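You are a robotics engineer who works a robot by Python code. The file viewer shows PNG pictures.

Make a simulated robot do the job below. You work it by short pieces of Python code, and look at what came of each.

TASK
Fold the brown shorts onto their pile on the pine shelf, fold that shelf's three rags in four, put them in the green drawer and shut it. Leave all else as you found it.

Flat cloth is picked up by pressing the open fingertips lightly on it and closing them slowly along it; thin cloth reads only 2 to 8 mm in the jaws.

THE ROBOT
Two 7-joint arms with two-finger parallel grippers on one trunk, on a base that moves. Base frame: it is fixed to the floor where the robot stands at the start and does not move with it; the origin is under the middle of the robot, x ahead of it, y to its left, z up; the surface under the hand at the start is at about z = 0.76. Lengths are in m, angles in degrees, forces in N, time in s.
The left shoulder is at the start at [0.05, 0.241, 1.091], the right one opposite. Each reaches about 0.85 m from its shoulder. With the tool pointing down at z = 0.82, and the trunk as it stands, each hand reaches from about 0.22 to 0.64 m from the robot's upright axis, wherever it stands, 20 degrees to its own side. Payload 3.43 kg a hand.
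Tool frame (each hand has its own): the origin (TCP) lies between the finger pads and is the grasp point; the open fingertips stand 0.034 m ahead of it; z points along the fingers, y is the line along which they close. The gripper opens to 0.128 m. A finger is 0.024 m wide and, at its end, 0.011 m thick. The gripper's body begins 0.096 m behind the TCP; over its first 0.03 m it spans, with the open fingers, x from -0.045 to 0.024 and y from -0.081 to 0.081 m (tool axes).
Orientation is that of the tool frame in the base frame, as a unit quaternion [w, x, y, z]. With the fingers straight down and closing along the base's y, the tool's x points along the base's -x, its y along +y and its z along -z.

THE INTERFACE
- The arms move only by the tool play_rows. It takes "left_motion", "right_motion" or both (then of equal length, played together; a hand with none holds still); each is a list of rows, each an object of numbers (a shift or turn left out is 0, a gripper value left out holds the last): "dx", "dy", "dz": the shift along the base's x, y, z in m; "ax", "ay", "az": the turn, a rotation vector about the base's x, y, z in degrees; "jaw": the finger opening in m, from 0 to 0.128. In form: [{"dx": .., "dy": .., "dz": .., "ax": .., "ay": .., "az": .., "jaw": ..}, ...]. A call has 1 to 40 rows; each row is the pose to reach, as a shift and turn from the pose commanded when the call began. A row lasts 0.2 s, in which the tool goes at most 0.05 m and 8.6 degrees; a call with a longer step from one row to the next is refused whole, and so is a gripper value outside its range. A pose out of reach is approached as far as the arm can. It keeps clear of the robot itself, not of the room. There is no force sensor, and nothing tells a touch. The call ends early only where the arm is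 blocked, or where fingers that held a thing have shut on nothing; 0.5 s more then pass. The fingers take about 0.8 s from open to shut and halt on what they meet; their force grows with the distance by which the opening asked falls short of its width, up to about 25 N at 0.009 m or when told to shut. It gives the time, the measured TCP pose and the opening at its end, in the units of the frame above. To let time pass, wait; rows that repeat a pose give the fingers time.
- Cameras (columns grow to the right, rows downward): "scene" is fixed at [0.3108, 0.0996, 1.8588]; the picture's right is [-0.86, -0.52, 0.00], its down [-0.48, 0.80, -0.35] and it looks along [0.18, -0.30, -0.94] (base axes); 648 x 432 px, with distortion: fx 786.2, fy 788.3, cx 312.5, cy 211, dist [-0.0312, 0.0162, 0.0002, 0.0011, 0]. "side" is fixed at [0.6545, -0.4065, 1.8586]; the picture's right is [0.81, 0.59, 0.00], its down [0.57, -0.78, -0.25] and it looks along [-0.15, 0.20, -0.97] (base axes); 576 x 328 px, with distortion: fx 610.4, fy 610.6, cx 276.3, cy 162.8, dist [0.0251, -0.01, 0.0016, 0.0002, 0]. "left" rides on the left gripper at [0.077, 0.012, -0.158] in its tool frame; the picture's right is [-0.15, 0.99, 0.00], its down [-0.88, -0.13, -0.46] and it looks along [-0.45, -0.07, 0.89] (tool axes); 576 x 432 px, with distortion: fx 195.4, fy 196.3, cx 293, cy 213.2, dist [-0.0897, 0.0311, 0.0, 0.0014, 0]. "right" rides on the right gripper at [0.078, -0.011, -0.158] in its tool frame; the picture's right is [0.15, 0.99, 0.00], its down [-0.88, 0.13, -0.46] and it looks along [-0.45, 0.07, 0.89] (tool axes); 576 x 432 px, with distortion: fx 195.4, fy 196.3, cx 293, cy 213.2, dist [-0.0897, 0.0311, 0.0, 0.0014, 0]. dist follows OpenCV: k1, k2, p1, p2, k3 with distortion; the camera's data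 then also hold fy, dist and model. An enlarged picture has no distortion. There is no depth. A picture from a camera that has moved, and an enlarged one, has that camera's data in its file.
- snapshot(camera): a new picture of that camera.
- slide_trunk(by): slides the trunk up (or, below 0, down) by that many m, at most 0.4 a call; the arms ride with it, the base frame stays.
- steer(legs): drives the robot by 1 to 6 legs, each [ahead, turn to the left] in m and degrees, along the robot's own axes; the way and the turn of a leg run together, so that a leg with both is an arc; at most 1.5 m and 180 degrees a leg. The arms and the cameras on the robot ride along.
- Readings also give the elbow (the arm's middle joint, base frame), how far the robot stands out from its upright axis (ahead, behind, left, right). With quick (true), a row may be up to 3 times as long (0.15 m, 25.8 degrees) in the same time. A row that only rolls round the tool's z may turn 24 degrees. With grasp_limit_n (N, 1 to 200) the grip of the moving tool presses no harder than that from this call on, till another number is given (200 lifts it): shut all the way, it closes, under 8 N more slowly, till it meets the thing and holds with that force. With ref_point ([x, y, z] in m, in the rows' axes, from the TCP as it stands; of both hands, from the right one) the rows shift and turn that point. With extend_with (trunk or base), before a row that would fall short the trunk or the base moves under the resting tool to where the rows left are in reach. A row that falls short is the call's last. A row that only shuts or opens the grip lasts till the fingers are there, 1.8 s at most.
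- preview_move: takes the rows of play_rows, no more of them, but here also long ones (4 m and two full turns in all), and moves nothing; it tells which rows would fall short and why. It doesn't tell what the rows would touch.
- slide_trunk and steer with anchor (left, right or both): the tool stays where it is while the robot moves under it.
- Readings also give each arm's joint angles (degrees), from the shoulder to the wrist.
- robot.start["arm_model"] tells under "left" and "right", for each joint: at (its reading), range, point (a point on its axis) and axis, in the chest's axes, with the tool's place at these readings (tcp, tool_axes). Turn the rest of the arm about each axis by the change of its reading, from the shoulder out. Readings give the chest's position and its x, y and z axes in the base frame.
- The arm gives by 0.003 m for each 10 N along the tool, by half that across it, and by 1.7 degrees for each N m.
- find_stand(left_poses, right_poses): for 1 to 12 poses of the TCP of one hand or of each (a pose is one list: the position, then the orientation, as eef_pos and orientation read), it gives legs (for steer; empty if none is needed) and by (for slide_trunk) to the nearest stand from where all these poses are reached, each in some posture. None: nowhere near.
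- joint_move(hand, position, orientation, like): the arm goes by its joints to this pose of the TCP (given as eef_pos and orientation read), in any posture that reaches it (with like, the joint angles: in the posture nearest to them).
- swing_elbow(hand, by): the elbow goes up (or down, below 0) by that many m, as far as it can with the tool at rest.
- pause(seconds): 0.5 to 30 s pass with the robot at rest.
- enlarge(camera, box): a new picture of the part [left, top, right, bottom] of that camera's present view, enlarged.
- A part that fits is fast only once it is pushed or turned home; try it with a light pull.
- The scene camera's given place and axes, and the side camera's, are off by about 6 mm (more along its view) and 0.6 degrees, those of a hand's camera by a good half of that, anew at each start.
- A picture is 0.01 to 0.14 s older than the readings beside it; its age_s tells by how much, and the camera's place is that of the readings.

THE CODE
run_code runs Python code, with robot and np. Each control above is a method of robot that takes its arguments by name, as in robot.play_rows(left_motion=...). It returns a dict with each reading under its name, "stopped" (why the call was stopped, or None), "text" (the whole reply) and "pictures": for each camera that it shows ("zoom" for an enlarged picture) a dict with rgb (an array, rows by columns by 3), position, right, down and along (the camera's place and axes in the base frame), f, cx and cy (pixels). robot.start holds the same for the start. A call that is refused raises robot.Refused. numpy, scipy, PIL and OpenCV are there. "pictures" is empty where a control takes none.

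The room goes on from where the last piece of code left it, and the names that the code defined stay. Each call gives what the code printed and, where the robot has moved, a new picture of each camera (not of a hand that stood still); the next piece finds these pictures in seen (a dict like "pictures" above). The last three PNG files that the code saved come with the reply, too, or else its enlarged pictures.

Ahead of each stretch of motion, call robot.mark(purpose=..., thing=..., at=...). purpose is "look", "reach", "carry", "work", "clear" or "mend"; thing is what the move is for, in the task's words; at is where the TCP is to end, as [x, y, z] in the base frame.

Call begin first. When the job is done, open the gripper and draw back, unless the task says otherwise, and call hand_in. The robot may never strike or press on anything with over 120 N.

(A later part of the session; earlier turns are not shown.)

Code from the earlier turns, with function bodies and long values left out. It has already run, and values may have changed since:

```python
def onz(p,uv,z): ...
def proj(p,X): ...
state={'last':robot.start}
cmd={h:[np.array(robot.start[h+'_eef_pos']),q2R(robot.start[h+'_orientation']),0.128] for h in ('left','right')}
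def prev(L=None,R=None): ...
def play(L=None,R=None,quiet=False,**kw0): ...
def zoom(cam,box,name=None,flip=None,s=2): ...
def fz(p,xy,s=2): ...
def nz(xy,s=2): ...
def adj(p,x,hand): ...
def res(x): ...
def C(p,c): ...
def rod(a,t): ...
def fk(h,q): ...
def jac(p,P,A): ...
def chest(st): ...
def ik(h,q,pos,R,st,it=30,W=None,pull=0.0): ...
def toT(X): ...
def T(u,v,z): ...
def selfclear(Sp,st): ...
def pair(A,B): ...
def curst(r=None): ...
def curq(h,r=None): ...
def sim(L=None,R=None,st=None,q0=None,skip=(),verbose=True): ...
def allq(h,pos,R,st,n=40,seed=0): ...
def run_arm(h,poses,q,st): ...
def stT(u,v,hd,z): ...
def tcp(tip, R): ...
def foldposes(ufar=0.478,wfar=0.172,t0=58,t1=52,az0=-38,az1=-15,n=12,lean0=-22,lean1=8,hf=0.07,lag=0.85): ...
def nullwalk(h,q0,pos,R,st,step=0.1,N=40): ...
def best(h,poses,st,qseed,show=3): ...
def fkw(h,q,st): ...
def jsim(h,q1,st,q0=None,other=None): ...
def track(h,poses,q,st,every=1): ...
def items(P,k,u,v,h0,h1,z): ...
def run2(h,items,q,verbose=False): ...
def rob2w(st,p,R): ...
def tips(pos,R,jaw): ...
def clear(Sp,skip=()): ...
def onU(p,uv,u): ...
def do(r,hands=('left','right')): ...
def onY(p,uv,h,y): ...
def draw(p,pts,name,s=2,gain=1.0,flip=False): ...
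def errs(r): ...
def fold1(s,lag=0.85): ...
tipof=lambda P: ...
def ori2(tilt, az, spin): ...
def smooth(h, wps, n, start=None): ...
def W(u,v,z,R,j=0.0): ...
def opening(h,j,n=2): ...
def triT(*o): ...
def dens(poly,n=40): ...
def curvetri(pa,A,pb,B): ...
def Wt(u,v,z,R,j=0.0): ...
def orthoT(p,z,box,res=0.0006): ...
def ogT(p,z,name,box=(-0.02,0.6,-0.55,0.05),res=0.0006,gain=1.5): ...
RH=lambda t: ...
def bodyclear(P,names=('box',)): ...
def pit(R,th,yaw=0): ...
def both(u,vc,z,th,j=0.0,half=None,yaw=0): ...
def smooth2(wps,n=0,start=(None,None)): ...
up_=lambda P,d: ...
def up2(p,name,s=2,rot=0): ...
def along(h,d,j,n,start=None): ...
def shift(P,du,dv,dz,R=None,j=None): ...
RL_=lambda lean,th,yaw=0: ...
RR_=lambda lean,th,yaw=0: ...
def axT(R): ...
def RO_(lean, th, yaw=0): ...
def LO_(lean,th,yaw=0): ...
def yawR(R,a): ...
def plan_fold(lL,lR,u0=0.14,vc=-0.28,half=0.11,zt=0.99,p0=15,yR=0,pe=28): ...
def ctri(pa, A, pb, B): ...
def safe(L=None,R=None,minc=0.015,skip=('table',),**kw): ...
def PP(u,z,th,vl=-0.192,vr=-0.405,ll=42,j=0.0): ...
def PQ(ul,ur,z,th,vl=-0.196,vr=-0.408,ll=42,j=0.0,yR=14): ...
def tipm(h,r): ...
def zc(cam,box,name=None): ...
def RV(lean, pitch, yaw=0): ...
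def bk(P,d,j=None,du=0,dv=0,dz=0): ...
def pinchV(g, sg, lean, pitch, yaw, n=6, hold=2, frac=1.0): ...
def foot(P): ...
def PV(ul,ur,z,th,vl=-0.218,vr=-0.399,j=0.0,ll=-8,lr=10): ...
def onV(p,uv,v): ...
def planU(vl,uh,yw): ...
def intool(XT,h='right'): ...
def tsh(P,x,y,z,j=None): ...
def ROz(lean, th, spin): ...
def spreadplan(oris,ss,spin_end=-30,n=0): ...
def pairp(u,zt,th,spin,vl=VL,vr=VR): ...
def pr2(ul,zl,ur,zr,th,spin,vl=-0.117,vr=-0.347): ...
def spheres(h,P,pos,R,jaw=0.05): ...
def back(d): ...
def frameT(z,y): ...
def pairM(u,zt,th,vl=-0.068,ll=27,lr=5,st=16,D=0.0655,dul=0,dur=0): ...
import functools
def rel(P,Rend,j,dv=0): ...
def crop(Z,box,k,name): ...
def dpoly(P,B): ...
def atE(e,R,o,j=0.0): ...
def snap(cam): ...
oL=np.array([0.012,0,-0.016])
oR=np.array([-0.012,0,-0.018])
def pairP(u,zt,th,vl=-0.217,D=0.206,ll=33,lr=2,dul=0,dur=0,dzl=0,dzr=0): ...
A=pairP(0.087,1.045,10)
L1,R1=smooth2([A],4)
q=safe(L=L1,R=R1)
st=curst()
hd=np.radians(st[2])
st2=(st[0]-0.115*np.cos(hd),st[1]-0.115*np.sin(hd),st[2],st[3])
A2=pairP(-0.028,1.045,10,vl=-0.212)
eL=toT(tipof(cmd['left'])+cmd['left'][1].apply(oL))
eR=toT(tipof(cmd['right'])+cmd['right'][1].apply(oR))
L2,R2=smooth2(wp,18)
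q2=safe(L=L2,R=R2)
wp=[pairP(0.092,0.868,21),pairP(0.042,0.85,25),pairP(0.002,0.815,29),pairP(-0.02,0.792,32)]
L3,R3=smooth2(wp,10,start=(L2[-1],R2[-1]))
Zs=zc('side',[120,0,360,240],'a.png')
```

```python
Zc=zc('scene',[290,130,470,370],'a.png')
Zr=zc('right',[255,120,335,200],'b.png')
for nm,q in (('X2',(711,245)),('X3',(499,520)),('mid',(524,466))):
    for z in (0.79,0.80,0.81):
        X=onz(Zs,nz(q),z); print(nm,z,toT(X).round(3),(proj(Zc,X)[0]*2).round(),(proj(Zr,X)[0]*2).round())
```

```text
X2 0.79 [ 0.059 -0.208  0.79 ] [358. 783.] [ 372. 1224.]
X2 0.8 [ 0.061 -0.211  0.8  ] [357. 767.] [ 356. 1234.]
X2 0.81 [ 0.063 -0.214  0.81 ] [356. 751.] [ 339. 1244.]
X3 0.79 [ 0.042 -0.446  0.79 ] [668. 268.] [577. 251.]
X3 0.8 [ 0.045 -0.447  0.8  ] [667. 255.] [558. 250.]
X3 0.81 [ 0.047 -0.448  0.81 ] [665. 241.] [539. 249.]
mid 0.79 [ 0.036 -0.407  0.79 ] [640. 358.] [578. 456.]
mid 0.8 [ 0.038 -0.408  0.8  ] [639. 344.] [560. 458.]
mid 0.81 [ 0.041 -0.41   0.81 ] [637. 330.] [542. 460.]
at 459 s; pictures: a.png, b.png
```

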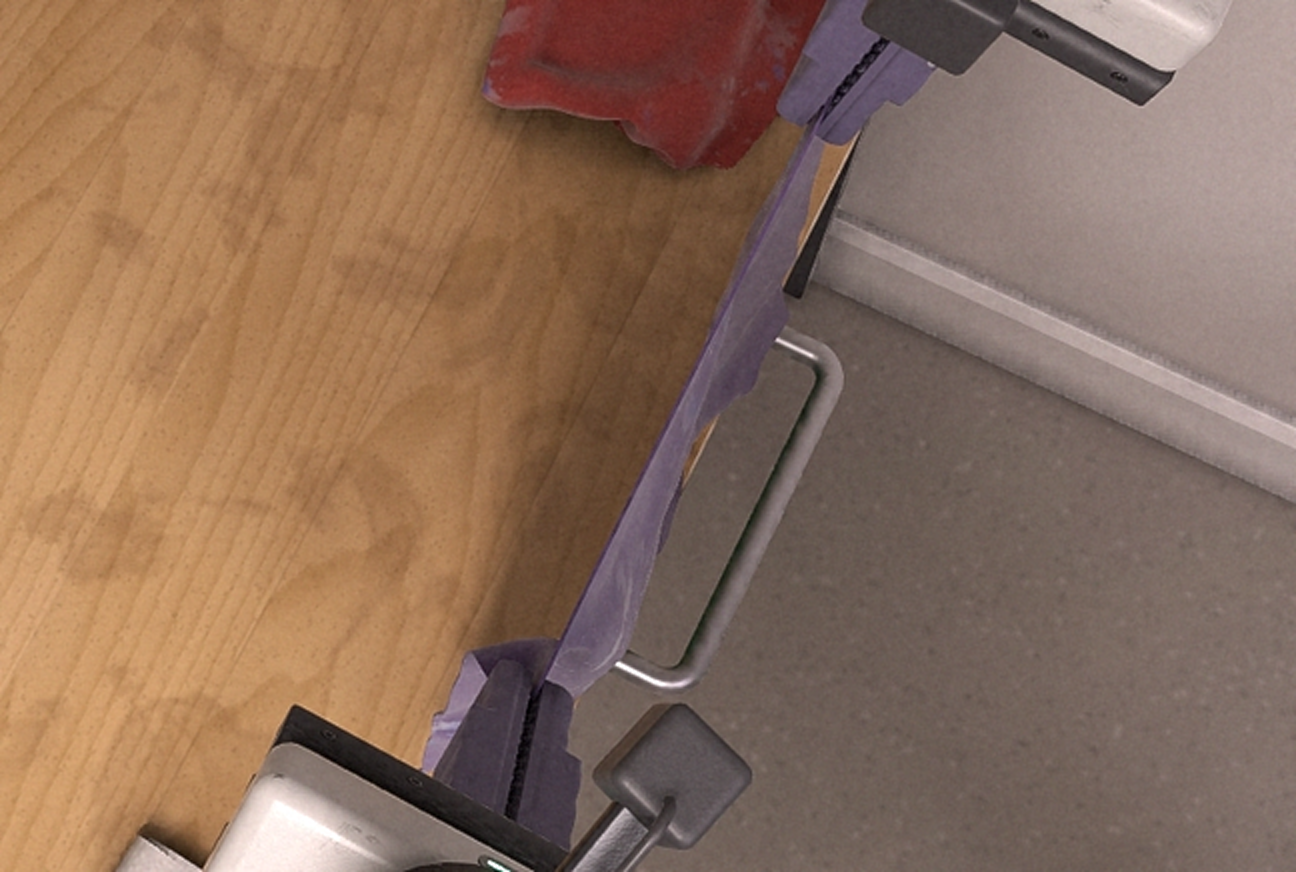

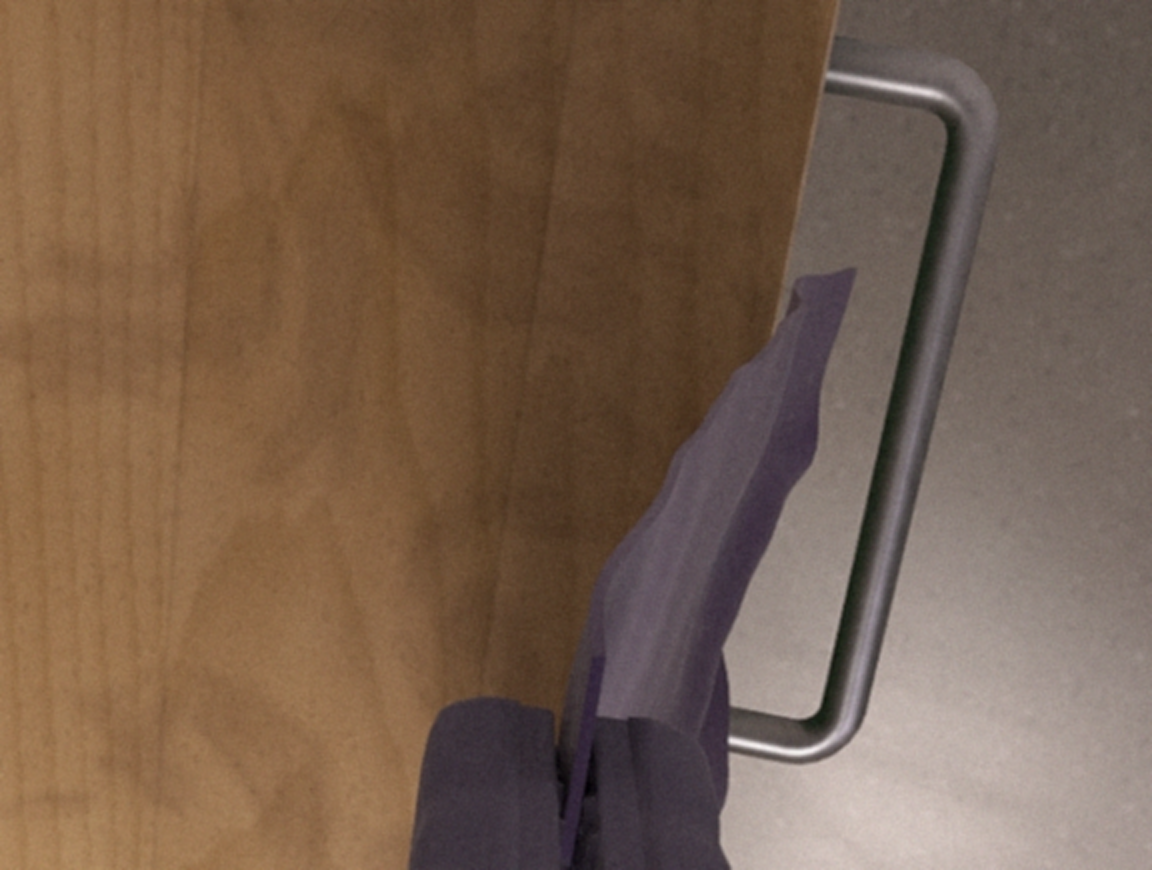

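```python
Zs=zc('side',[120,0,360,240],'a.png')
Zl=zc('left',[230,0,370,260],'b.png')
```

```text
at 459 s; pictures: a.png, b.png
```

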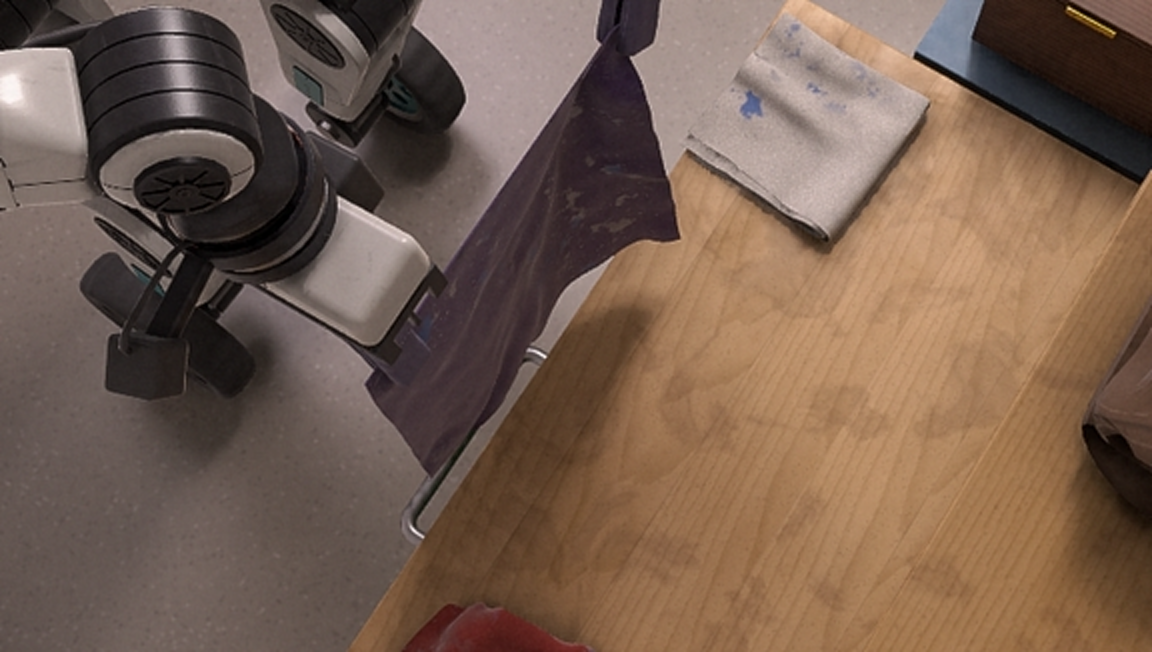

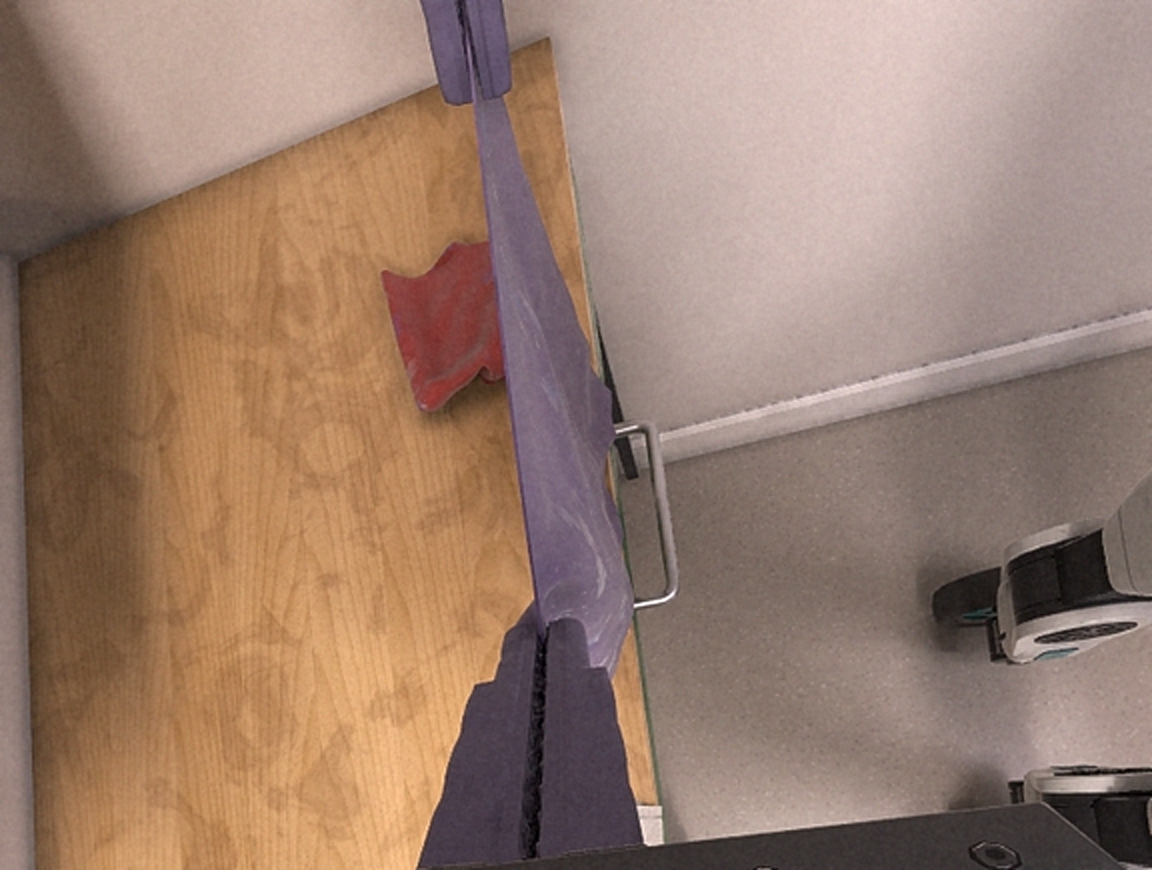

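```python
print(triT((Zs,nz((680,239))),(Zc,nz((468,655)))))
print(triT((Zs,nz((680,239))),(Zc,nz((432,713)))))
print(triT((Zs,nz((430,476))),(Zr,nz((857,267)))),triT((Zs,nz((430,476))),(Zc,nz((790,318)))))
for z in (0.79,0.80,0.81):
    X=onz(Zs,nz((680,239)),z); print(z,toT(X).round(3),(proj(Zc,X)[0]*2).round())
```

```text
(array([ 0.0468, -0.2469,  0.8714]), array([0.0105, 0.0105]))
(array([ 0.0457, -0.2327,  0.8375]), array([0.0036, 0.0036]))
(array([-0.0121, -0.449 ,  0.7917]), array([0.0034, 0.0034])) (array([-0.0102, -0.4459,  0.798 ]), array([0.0008, 0.0008]))
0.79 [ 0.039 -0.215  0.79 ] [416. 789.]
0.8 [ 0.041 -0.219  0.8  ] [415. 774.]
0.81 [ 0.043 -0.222  0.81 ] [414. 758.]
at 459 s; pictures: none, as the robot has not moved
```

```python
pairP=functools.partial(pairP,ll=23)
wp=[pairP(-0.045,1.03,8,vl=-0.214),pairP(-0.052,0.98,8,vl=-0.215),pairP(-0.01,0.972,9,vl=-0.216),pairP(0.04,0.966,11),pairP(0.095,0.943,13),pairP(0.133,0.905,15),pairP(0.150,0.865,17)]
L2,R2=smooth2(wp,24)
q2=safe(L=L2,R=R2); p=prev(L=L2,R=R2); assert 'every row is in reach' in p['text']
robot.mark(purpose='work',thing='purple rag',at=[float(x) for x in R2[-1][0]])
r=play(L=L2,R=R2)
Zs=zc('side',[120,0,400,260],'a.png')
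Zc=zc('scene',[230,100,470,400],'b.png')
```

```text
{} n 24
  q {'left': array([  63.,   11.,  -64.,   56., -116.,   63.,  -54.]), 'right': array([  93.,   25., -123.,   61.,  -79.,   48.,  123.])}
every row is in reach
t 464.8 stopped None base [-0.1286, -0.0897, 1.7] chest [-0.1285, -0.0859, 1.2259] out [0.69, 0.28, 0.36, 0.43]
  left [0.511, -0.0496, 0.8756] z_t [ 0.3  -0.37 -0.88] gap 0.0018 elbow [0.192, 0.207, 1.093] q [62.9, 11.4, -64.8, 56.4, -115.3, 62.3, -53.4]
  right [0.5277, -0.2848, 0.8791] z_t [ 0.29  0.06 -0.96] gap 0.0018 elbow [0.219, -0.434, 1.223] q [91.4, 25.0, -119.6, 60.8, -82.0, 50.1, 123.2]
at 465 s; pictures: scene, right, left, side, a.png, b.png
```

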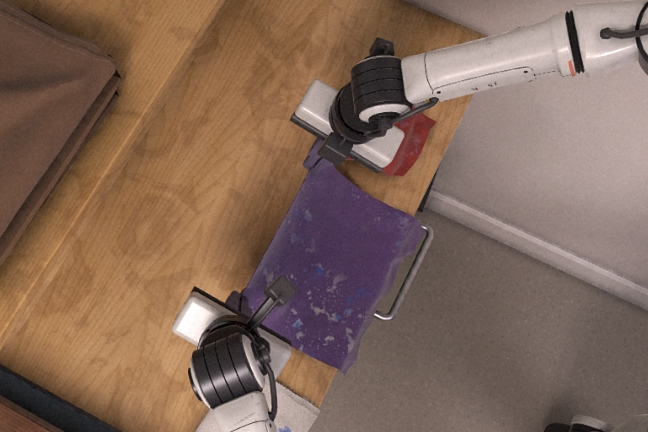

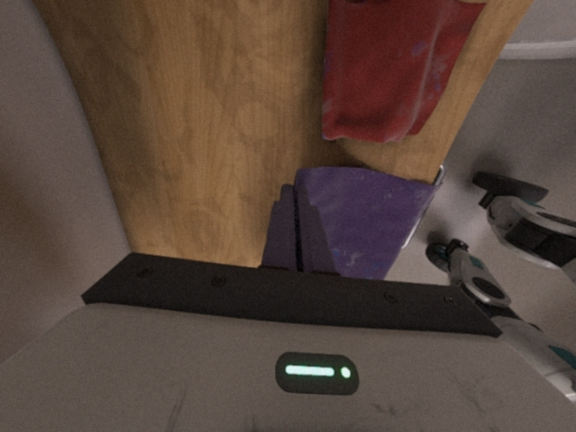

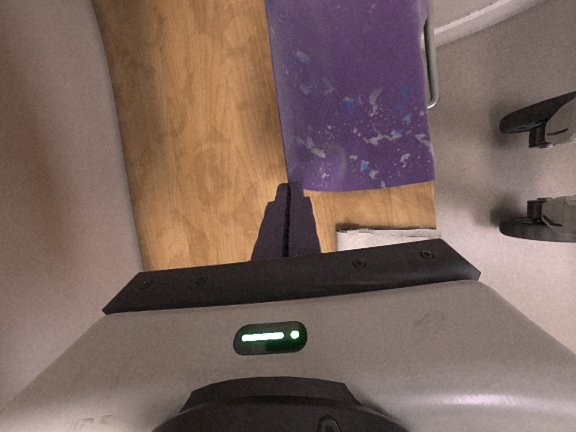

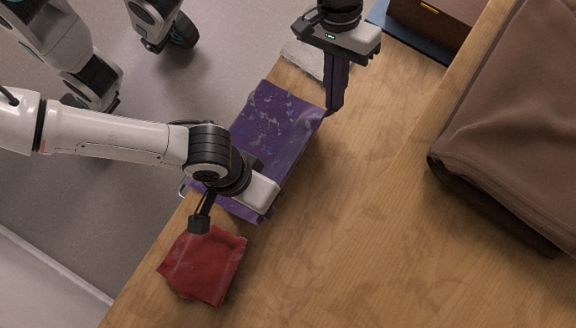

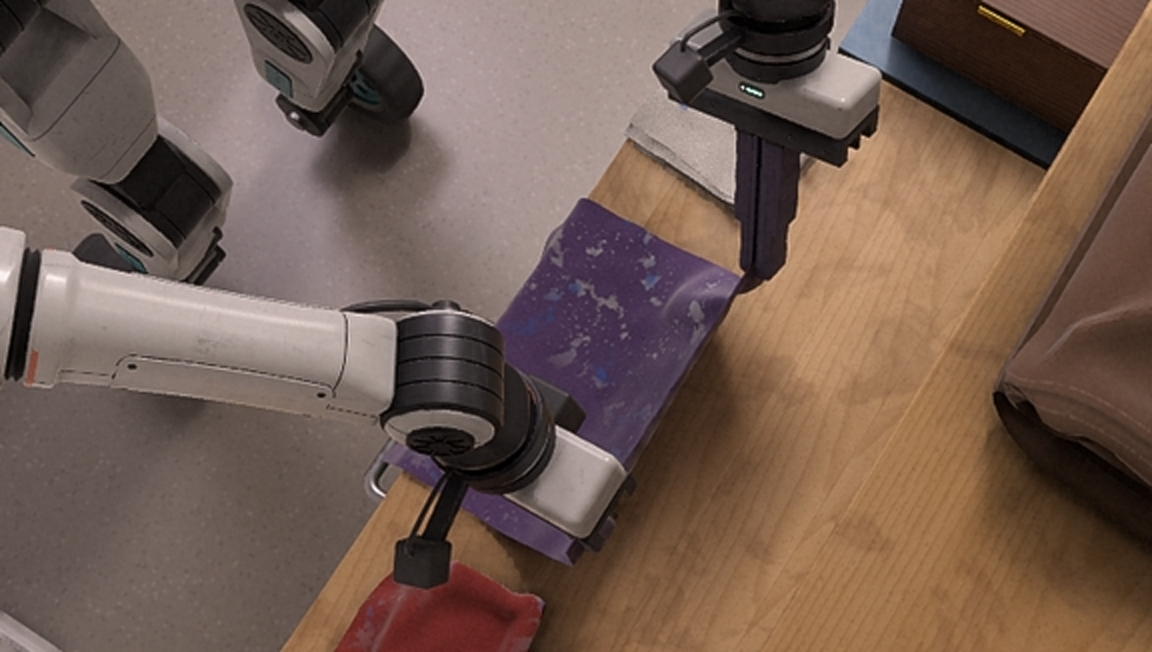

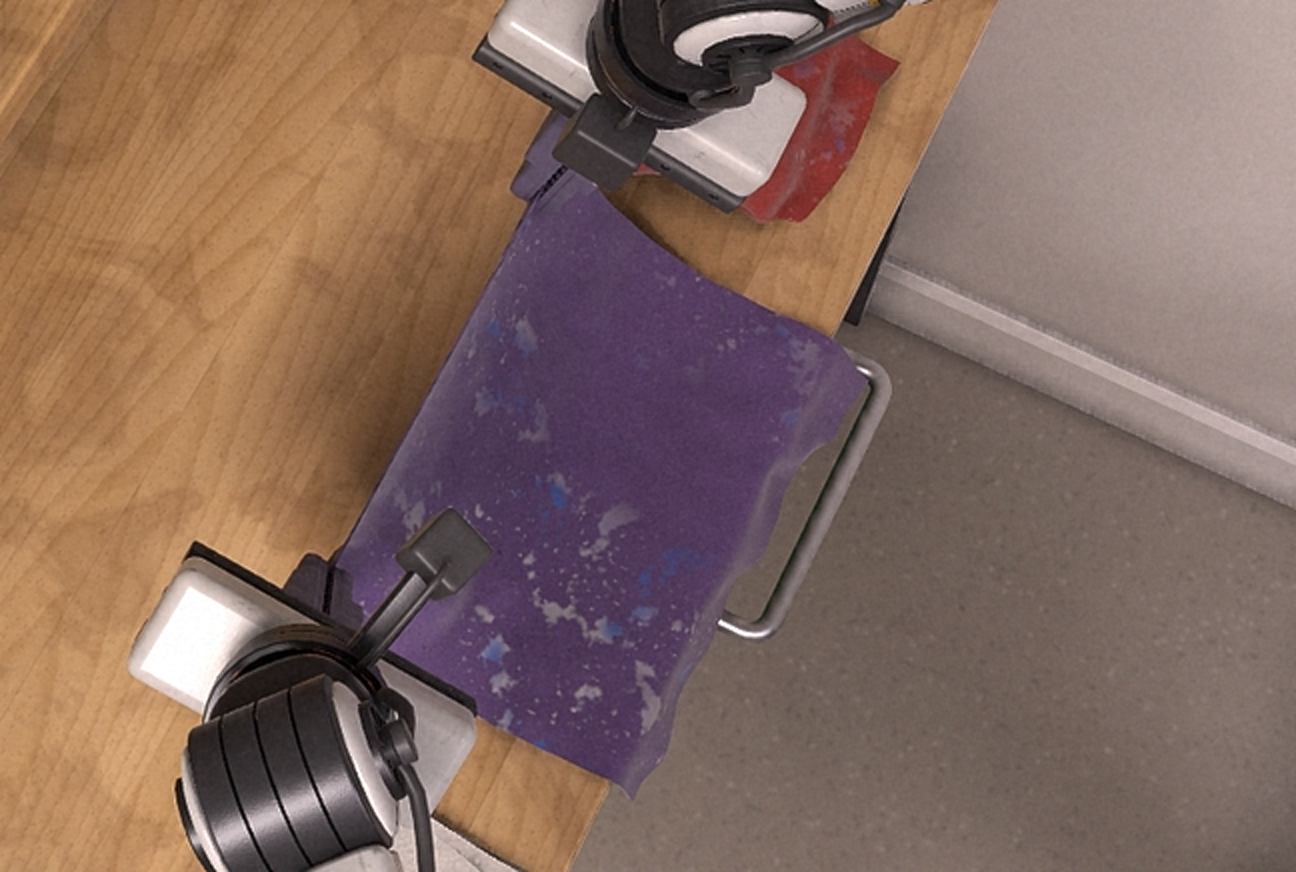

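```python
Zc2=zc('scene',[320,190,450,390],'a.png')
Zl=zc('left',[380,0,480,210],'b.png')
Zr=zc('right',[380,150,470,290],'c.png')
```

```text
at 465 s; pictures: a.png, b.png, c.png
```

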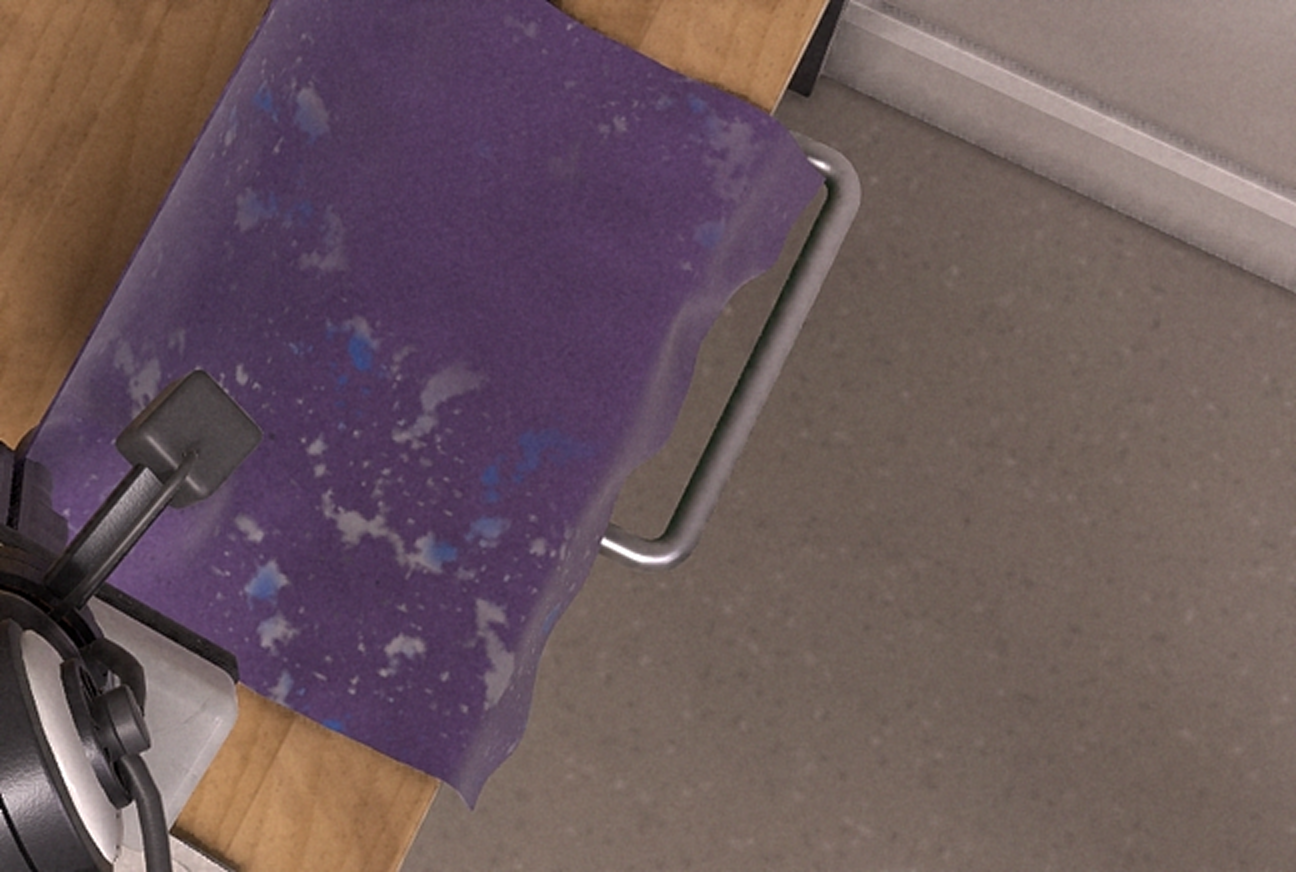

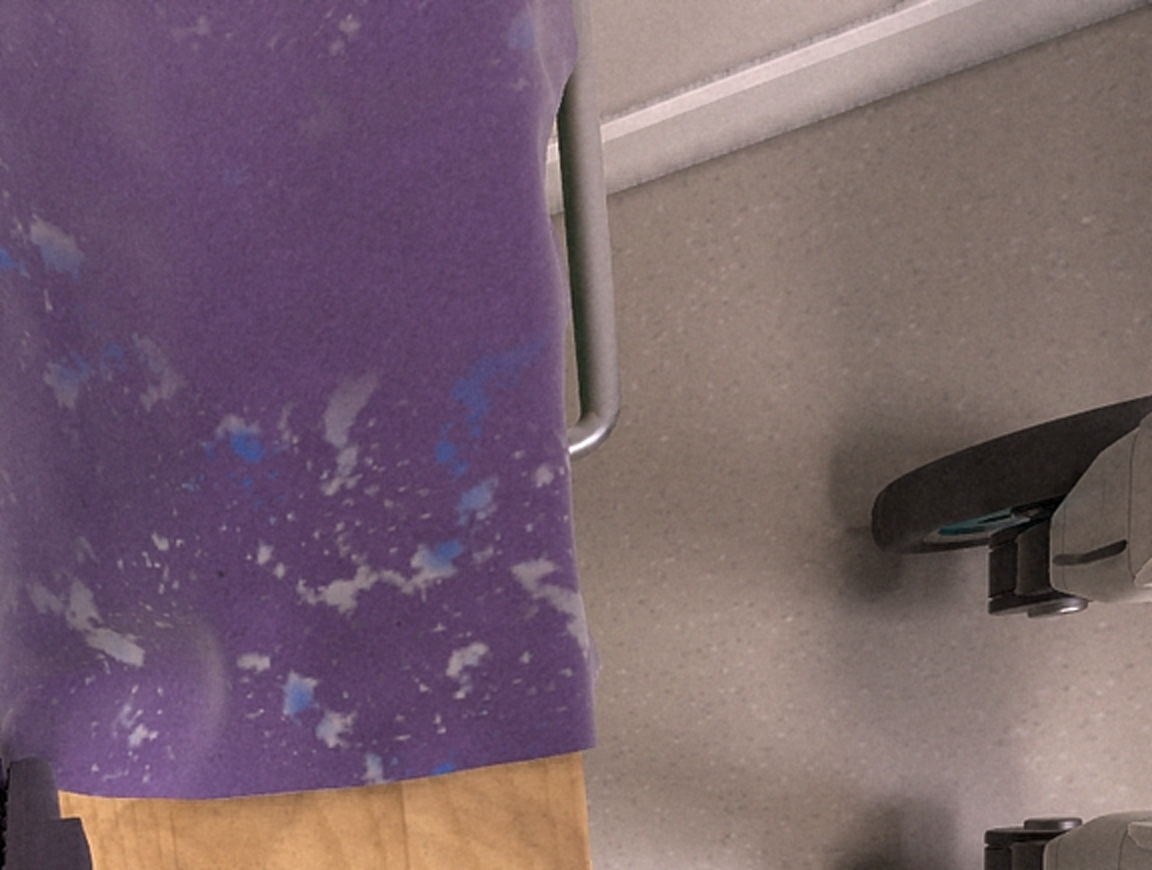

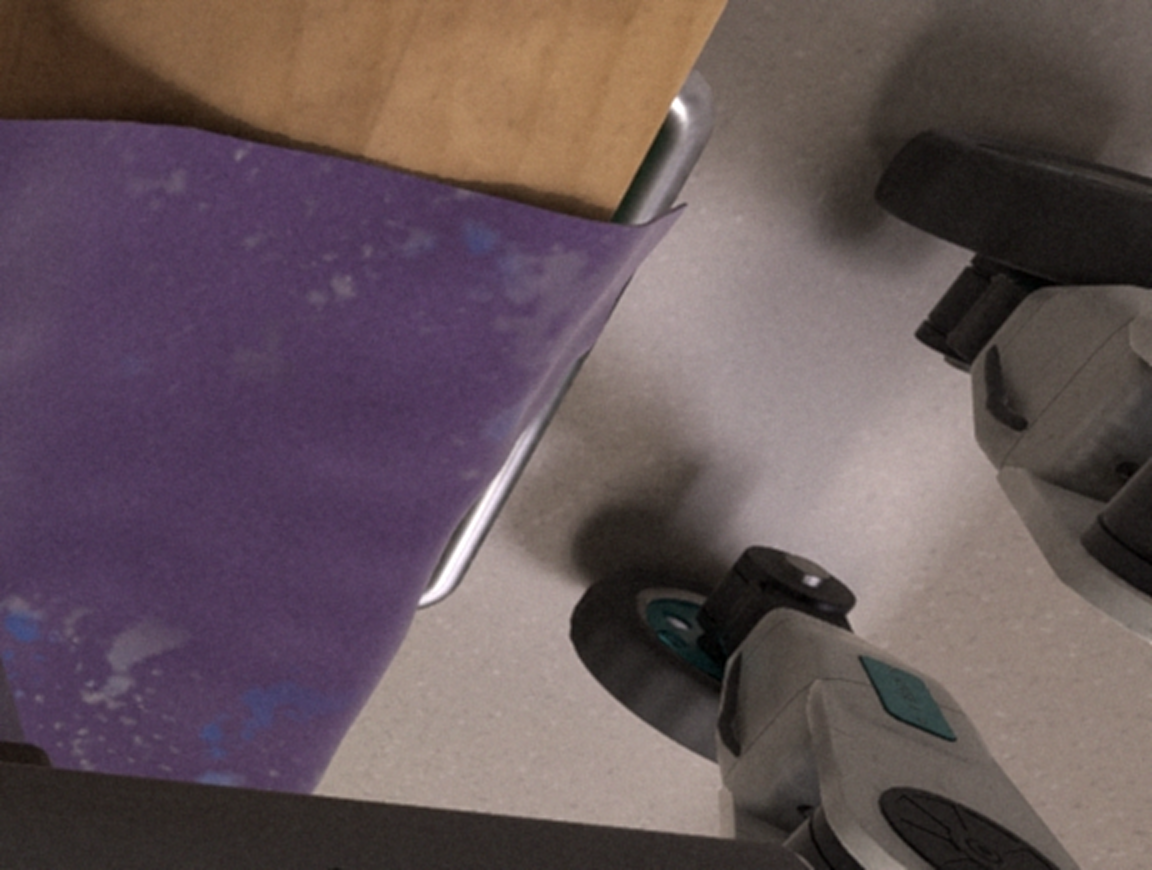

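```python
print('X3',triT((Zc2,nz((823,180))),(Zr,nz((686,204)))),triT((Zc2,nz((823,180))),(Zs,nz((383,457)))))
print('edge R',triT((Zc2,nz((773,115))),(Zr,nz((612,220)))))
print('edge L',triT((Zc2,nz((440,779))),(Zl,nz((584,750)))))
for z in (0.75,0.74,0.73,0.72,0.71): print(z,toT(onz(Zc2,nz((473,811)),z)).round(4))
for z in (0.76,): print(toT(onz(Zc2,nz((440,779)),z)).round(4),toT(onz(Zc2,nz((773,115)),z)).round(4))
# texture landmarks along the cloth
for nm,a,b in (('blue1',(360,350),(243,445)),('blue2',(265,582),(298,697)),('blue3',(441,551),(442,553))):
    print(nm,triT((Zc2,nz(a)),(Zl,nz(b))))
```

```text
X3 (array([-0.0255, -0.4576,  0.7271]), array([0.0014, 0.0014])) (array([-0.0246, -0.4535,  0.7354]), array([0., 0.]))
edge R (array([-0.0007, -0.4583,  0.7596]), array([0.0003, 0.0003]))
edge L (array([ 0.0013, -0.208 ,  0.7624]), array([0.0017, 0.0017]))
0.75 [-0.0113 -0.204   0.75  ]
0.74 [-0.011  -0.2055  0.74  ]
0.73 [-0.0107 -0.207   0.73  ]
0.72 [-0.0104 -0.2085  0.72  ]
0.71 [-0.0101 -0.21    0.71  ]
[ 0.0021 -0.2068  0.76  ] [-0.0005 -0.458   0.76  ]
blue1 (array([ 0.0865, -0.3163,  0.7834]), array([0.002, 0.002]))
blue2 (array([ 0.0803, -0.2402,  0.7545]), array([0.0013, 0.0013]))
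blue3 (array([ 0.0339, -0.2736,  0.7664]), array([0.0022, 0.0022]))
at 465 s; pictures: none, as the robot has not moved
```

```python
L2,R2=smooth2([pairP(0.177,0.864,18)],4)
q2=safe(L=L2,R=R2); p=prev(L=L2,R=R2); assert 'every row is in reach' in p['text']
robot.mark(purpose='work',thing='purple rag',at=[float(x) for x in R2[-1][0]])
r=play(L=L2,R=R2)
Zc2=zc('scene',[320,190,450,390],'a.png')
Zl=zc('left',[400,0,500,210],'b.png')
Zr=zc('right',[400,150,490,290],'c.png')
Zs=zc('side',[160,50,330,230])
```

```text
{} n 4
  q {'left': array([  66.,    6.,  -64.,   44., -113.,   60.,  -61.]), 'right': array([  89.,   21., -117.,   51.,  -79.,   51.,  117.])}
every row is in reach
t 466.1 stopped None base [-0.1286, -0.0897, 1.7] chest [-0.1285, -0.0858, 1.2259] out [0.71, 0.28, 0.34, 0.41]
  left [0.5371, -0.0474, 0.8749] z_t [ 0.32 -0.37 -0.87] gap 0.0018 elbow [0.2, 0.184, 1.104] q [65.2, 7.0, -63.9, 45.3, -113.1, 60.1, -60.5]
  right [0.5543, -0.2831, 0.8787] z_t [ 0.3   0.06 -0.95] gap 0.0018 elbow [0.226, -0.412, 1.209] q [88.4, 20.8, -116.9, 50.1, -79.1, 51.2, 116.2]
at 466 s; pictures: scene, right, left, side, b.png, c.png, tmp.png
```

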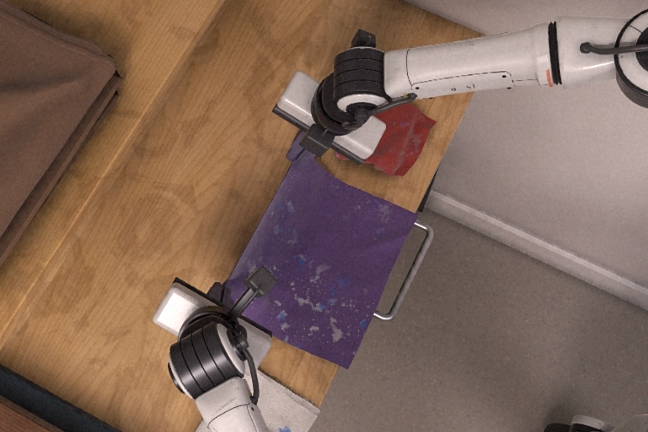

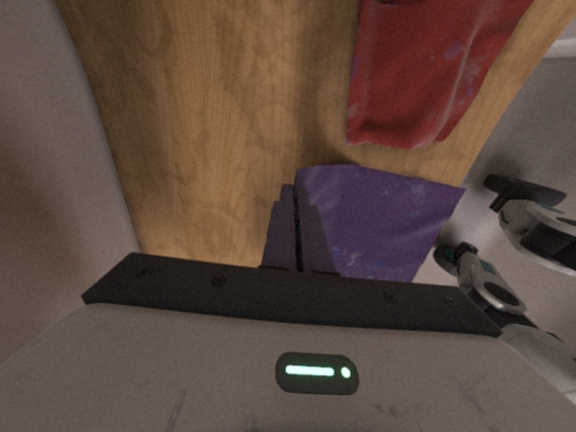

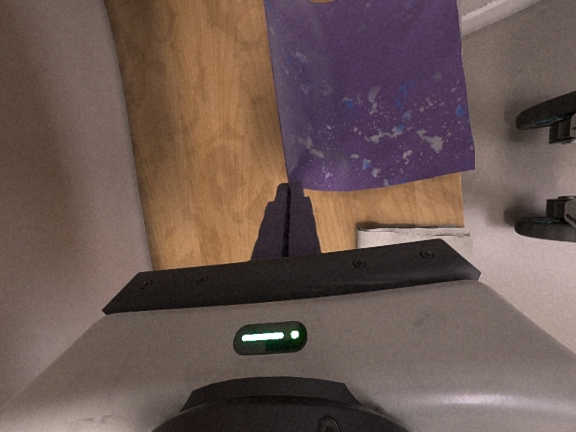

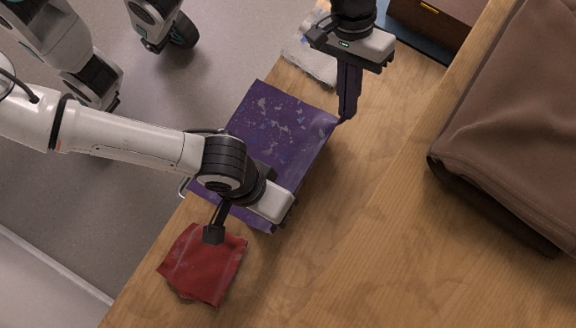

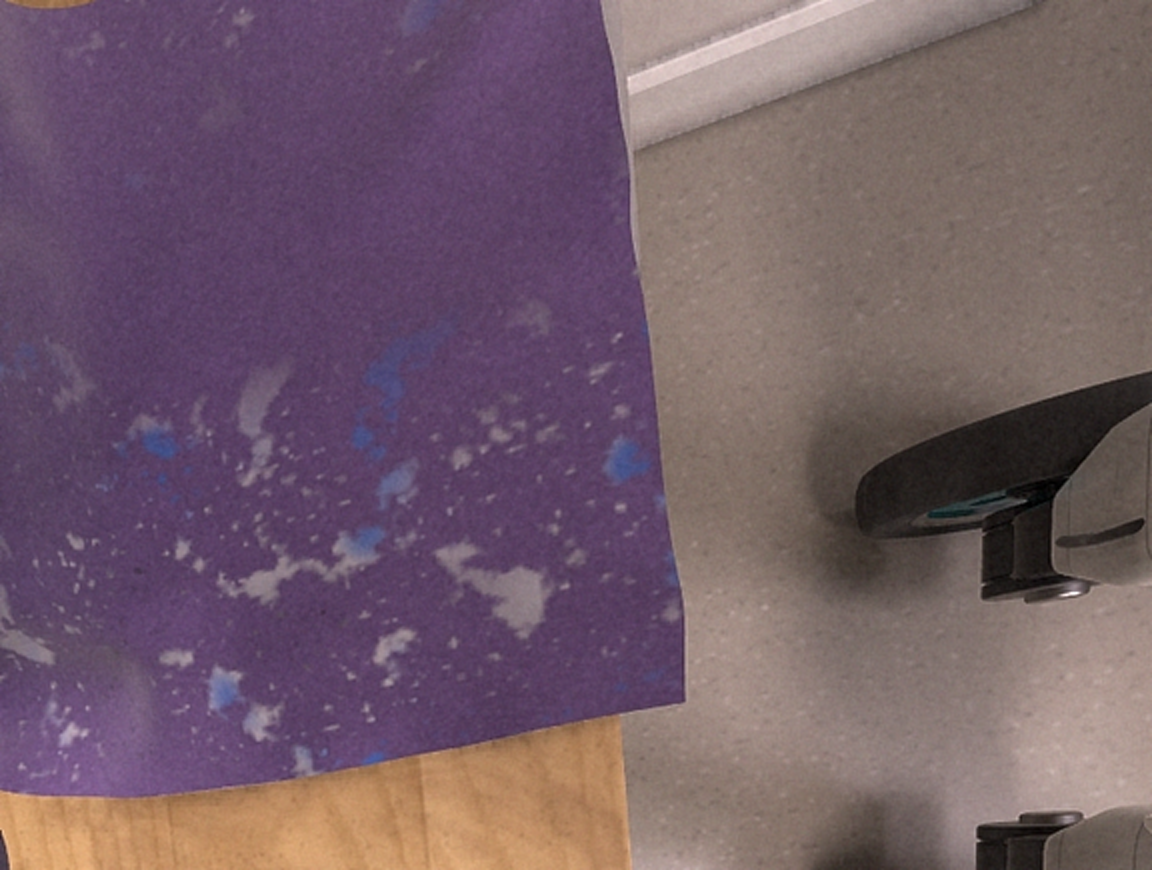

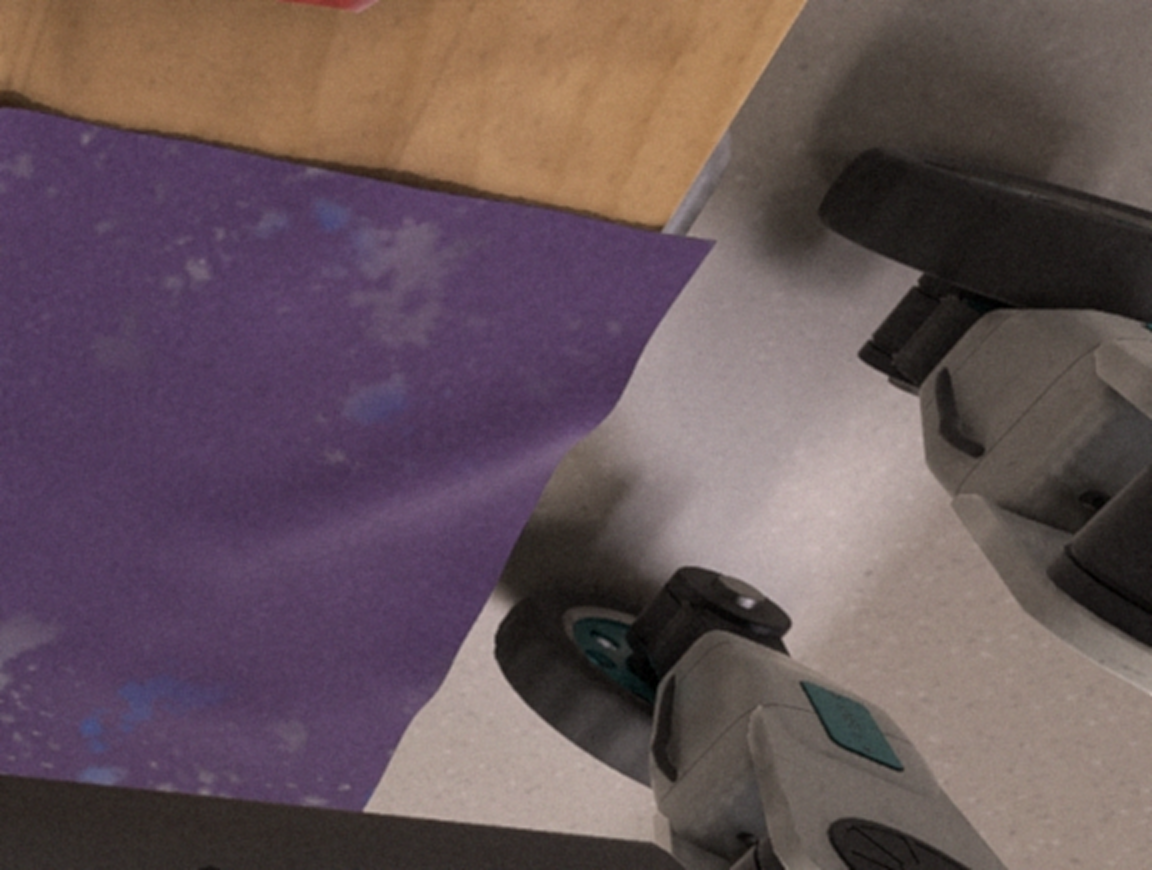

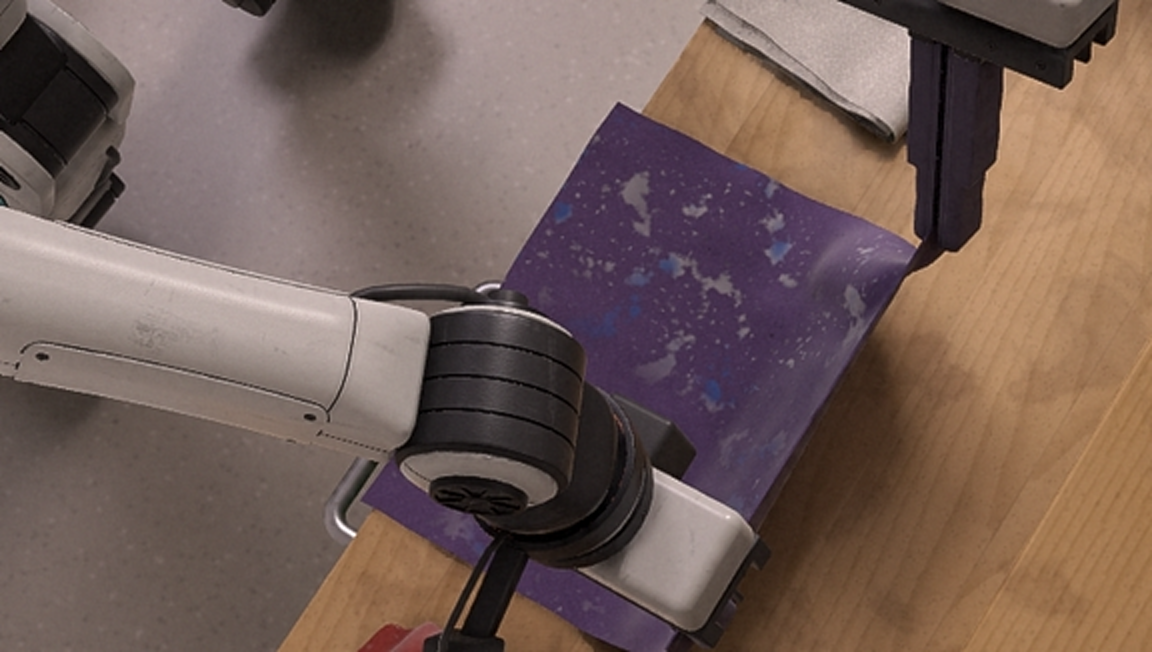

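```python
print('X2',triT((Zs,nz((618,101))),(Zl,nz((686,703)))), toT(onz(Zl,nz((686,703)),0.761)).round(4), 'edge',toT(onz(Zl,nz((620,715)),0.76)).round(4))
print('X3',triT((Zs,nz((361,501))),(Zr,nz((716,240)))), toT(onz(Zr,nz((716,240)),0.761)).round(4),'edge',toT(onz(Zr,nz((662,233)),0.76)).round(4))
```

```text
X2 (array([-0.0102, -0.2146,  0.773 ]), array([0.0006, 0.0006])) [-0.0147 -0.2152  0.761 ] edge [-0.0003 -0.2146  0.76  ]
X3 (array([-0.0073, -0.4649,  0.7637]), array([0.0015, 0.0015])) [-0.0092 -0.4658  0.761 ] edge [-0.0007 -0.4647  0.76  ]
at 466 s; pictures: none, as the robot has not moved
```

```python
wp=[pairP(0.112,0.868,21,vl=-0.221),pairP(0.06,0.851,25,vl=-0.224),pairP(0.02,0.815,29,vl=-0.226,dur=0.003),pairP(0.002,0.793,31,vl=-0.227,D=0.205,dur=0.0055,dzr=-0.001)]
L3,R3=smooth2(wp,13)
print(toT(tipof(L3[-1])),toT(tipof(R3[-1])))
q3=safe(L=L3,R=R3); p=prev(L=L3,R=R3); assert 'every row is in reach' in p['text']
robot.mark(purpose='work',thing='purple rag',at=[float(x) for x in R3[-1][0]])
r=play(L=L3,R=R3)
Zl=zc('left',[210,60,400,240],'a.png')
Zr=zc('right',[210,100,400,280],'b.png')
Zs=zc('side',[160,50,370,260],'c.png')
```

```text
[ 0.012  -0.2222  0.7764] [ 0.017  -0.4434  0.7762]
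{'l.lim': (8.777, 12), 'l.white': (0.045, 12), 'r.lim': (2.363, 11), 'r.red': (0.03, 11)} n 13
  q {'left': array([  42.,   26.,  -75.,   98., -155.,   56.,  -19.]), 'right': array([  72.,   51., -110.,  106., -147.,   49.,  170.])}
every row is in reach
t 469.4 stopped None base [-0.1286, -0.0897, 1.7] chest [-0.1285, -0.0859, 1.2262] out [0.53, 0.28, 0.42, 0.54]
  left [0.3614, -0.0711, 0.8031] z_t [ 0.5  -0.36 -0.79] gap 0.0018 elbow [0.1039, 0.278, 1.012] q [40.7, 25.6, -73.4, 98.3, -155.5, 56.4, -20.1]
  right [0.3827, -0.3049, 0.8049] z_t [ 0.5   0.07 -0.86] gap 0.0018 elbow [0.123, -0.552, 1.142] q [67.3, 51.7, -103.2, 105.6, -146.1, 50.7, 165.0]
at 469 s; pictures: scene, right, left, side, a.png, b.png, c.png
```

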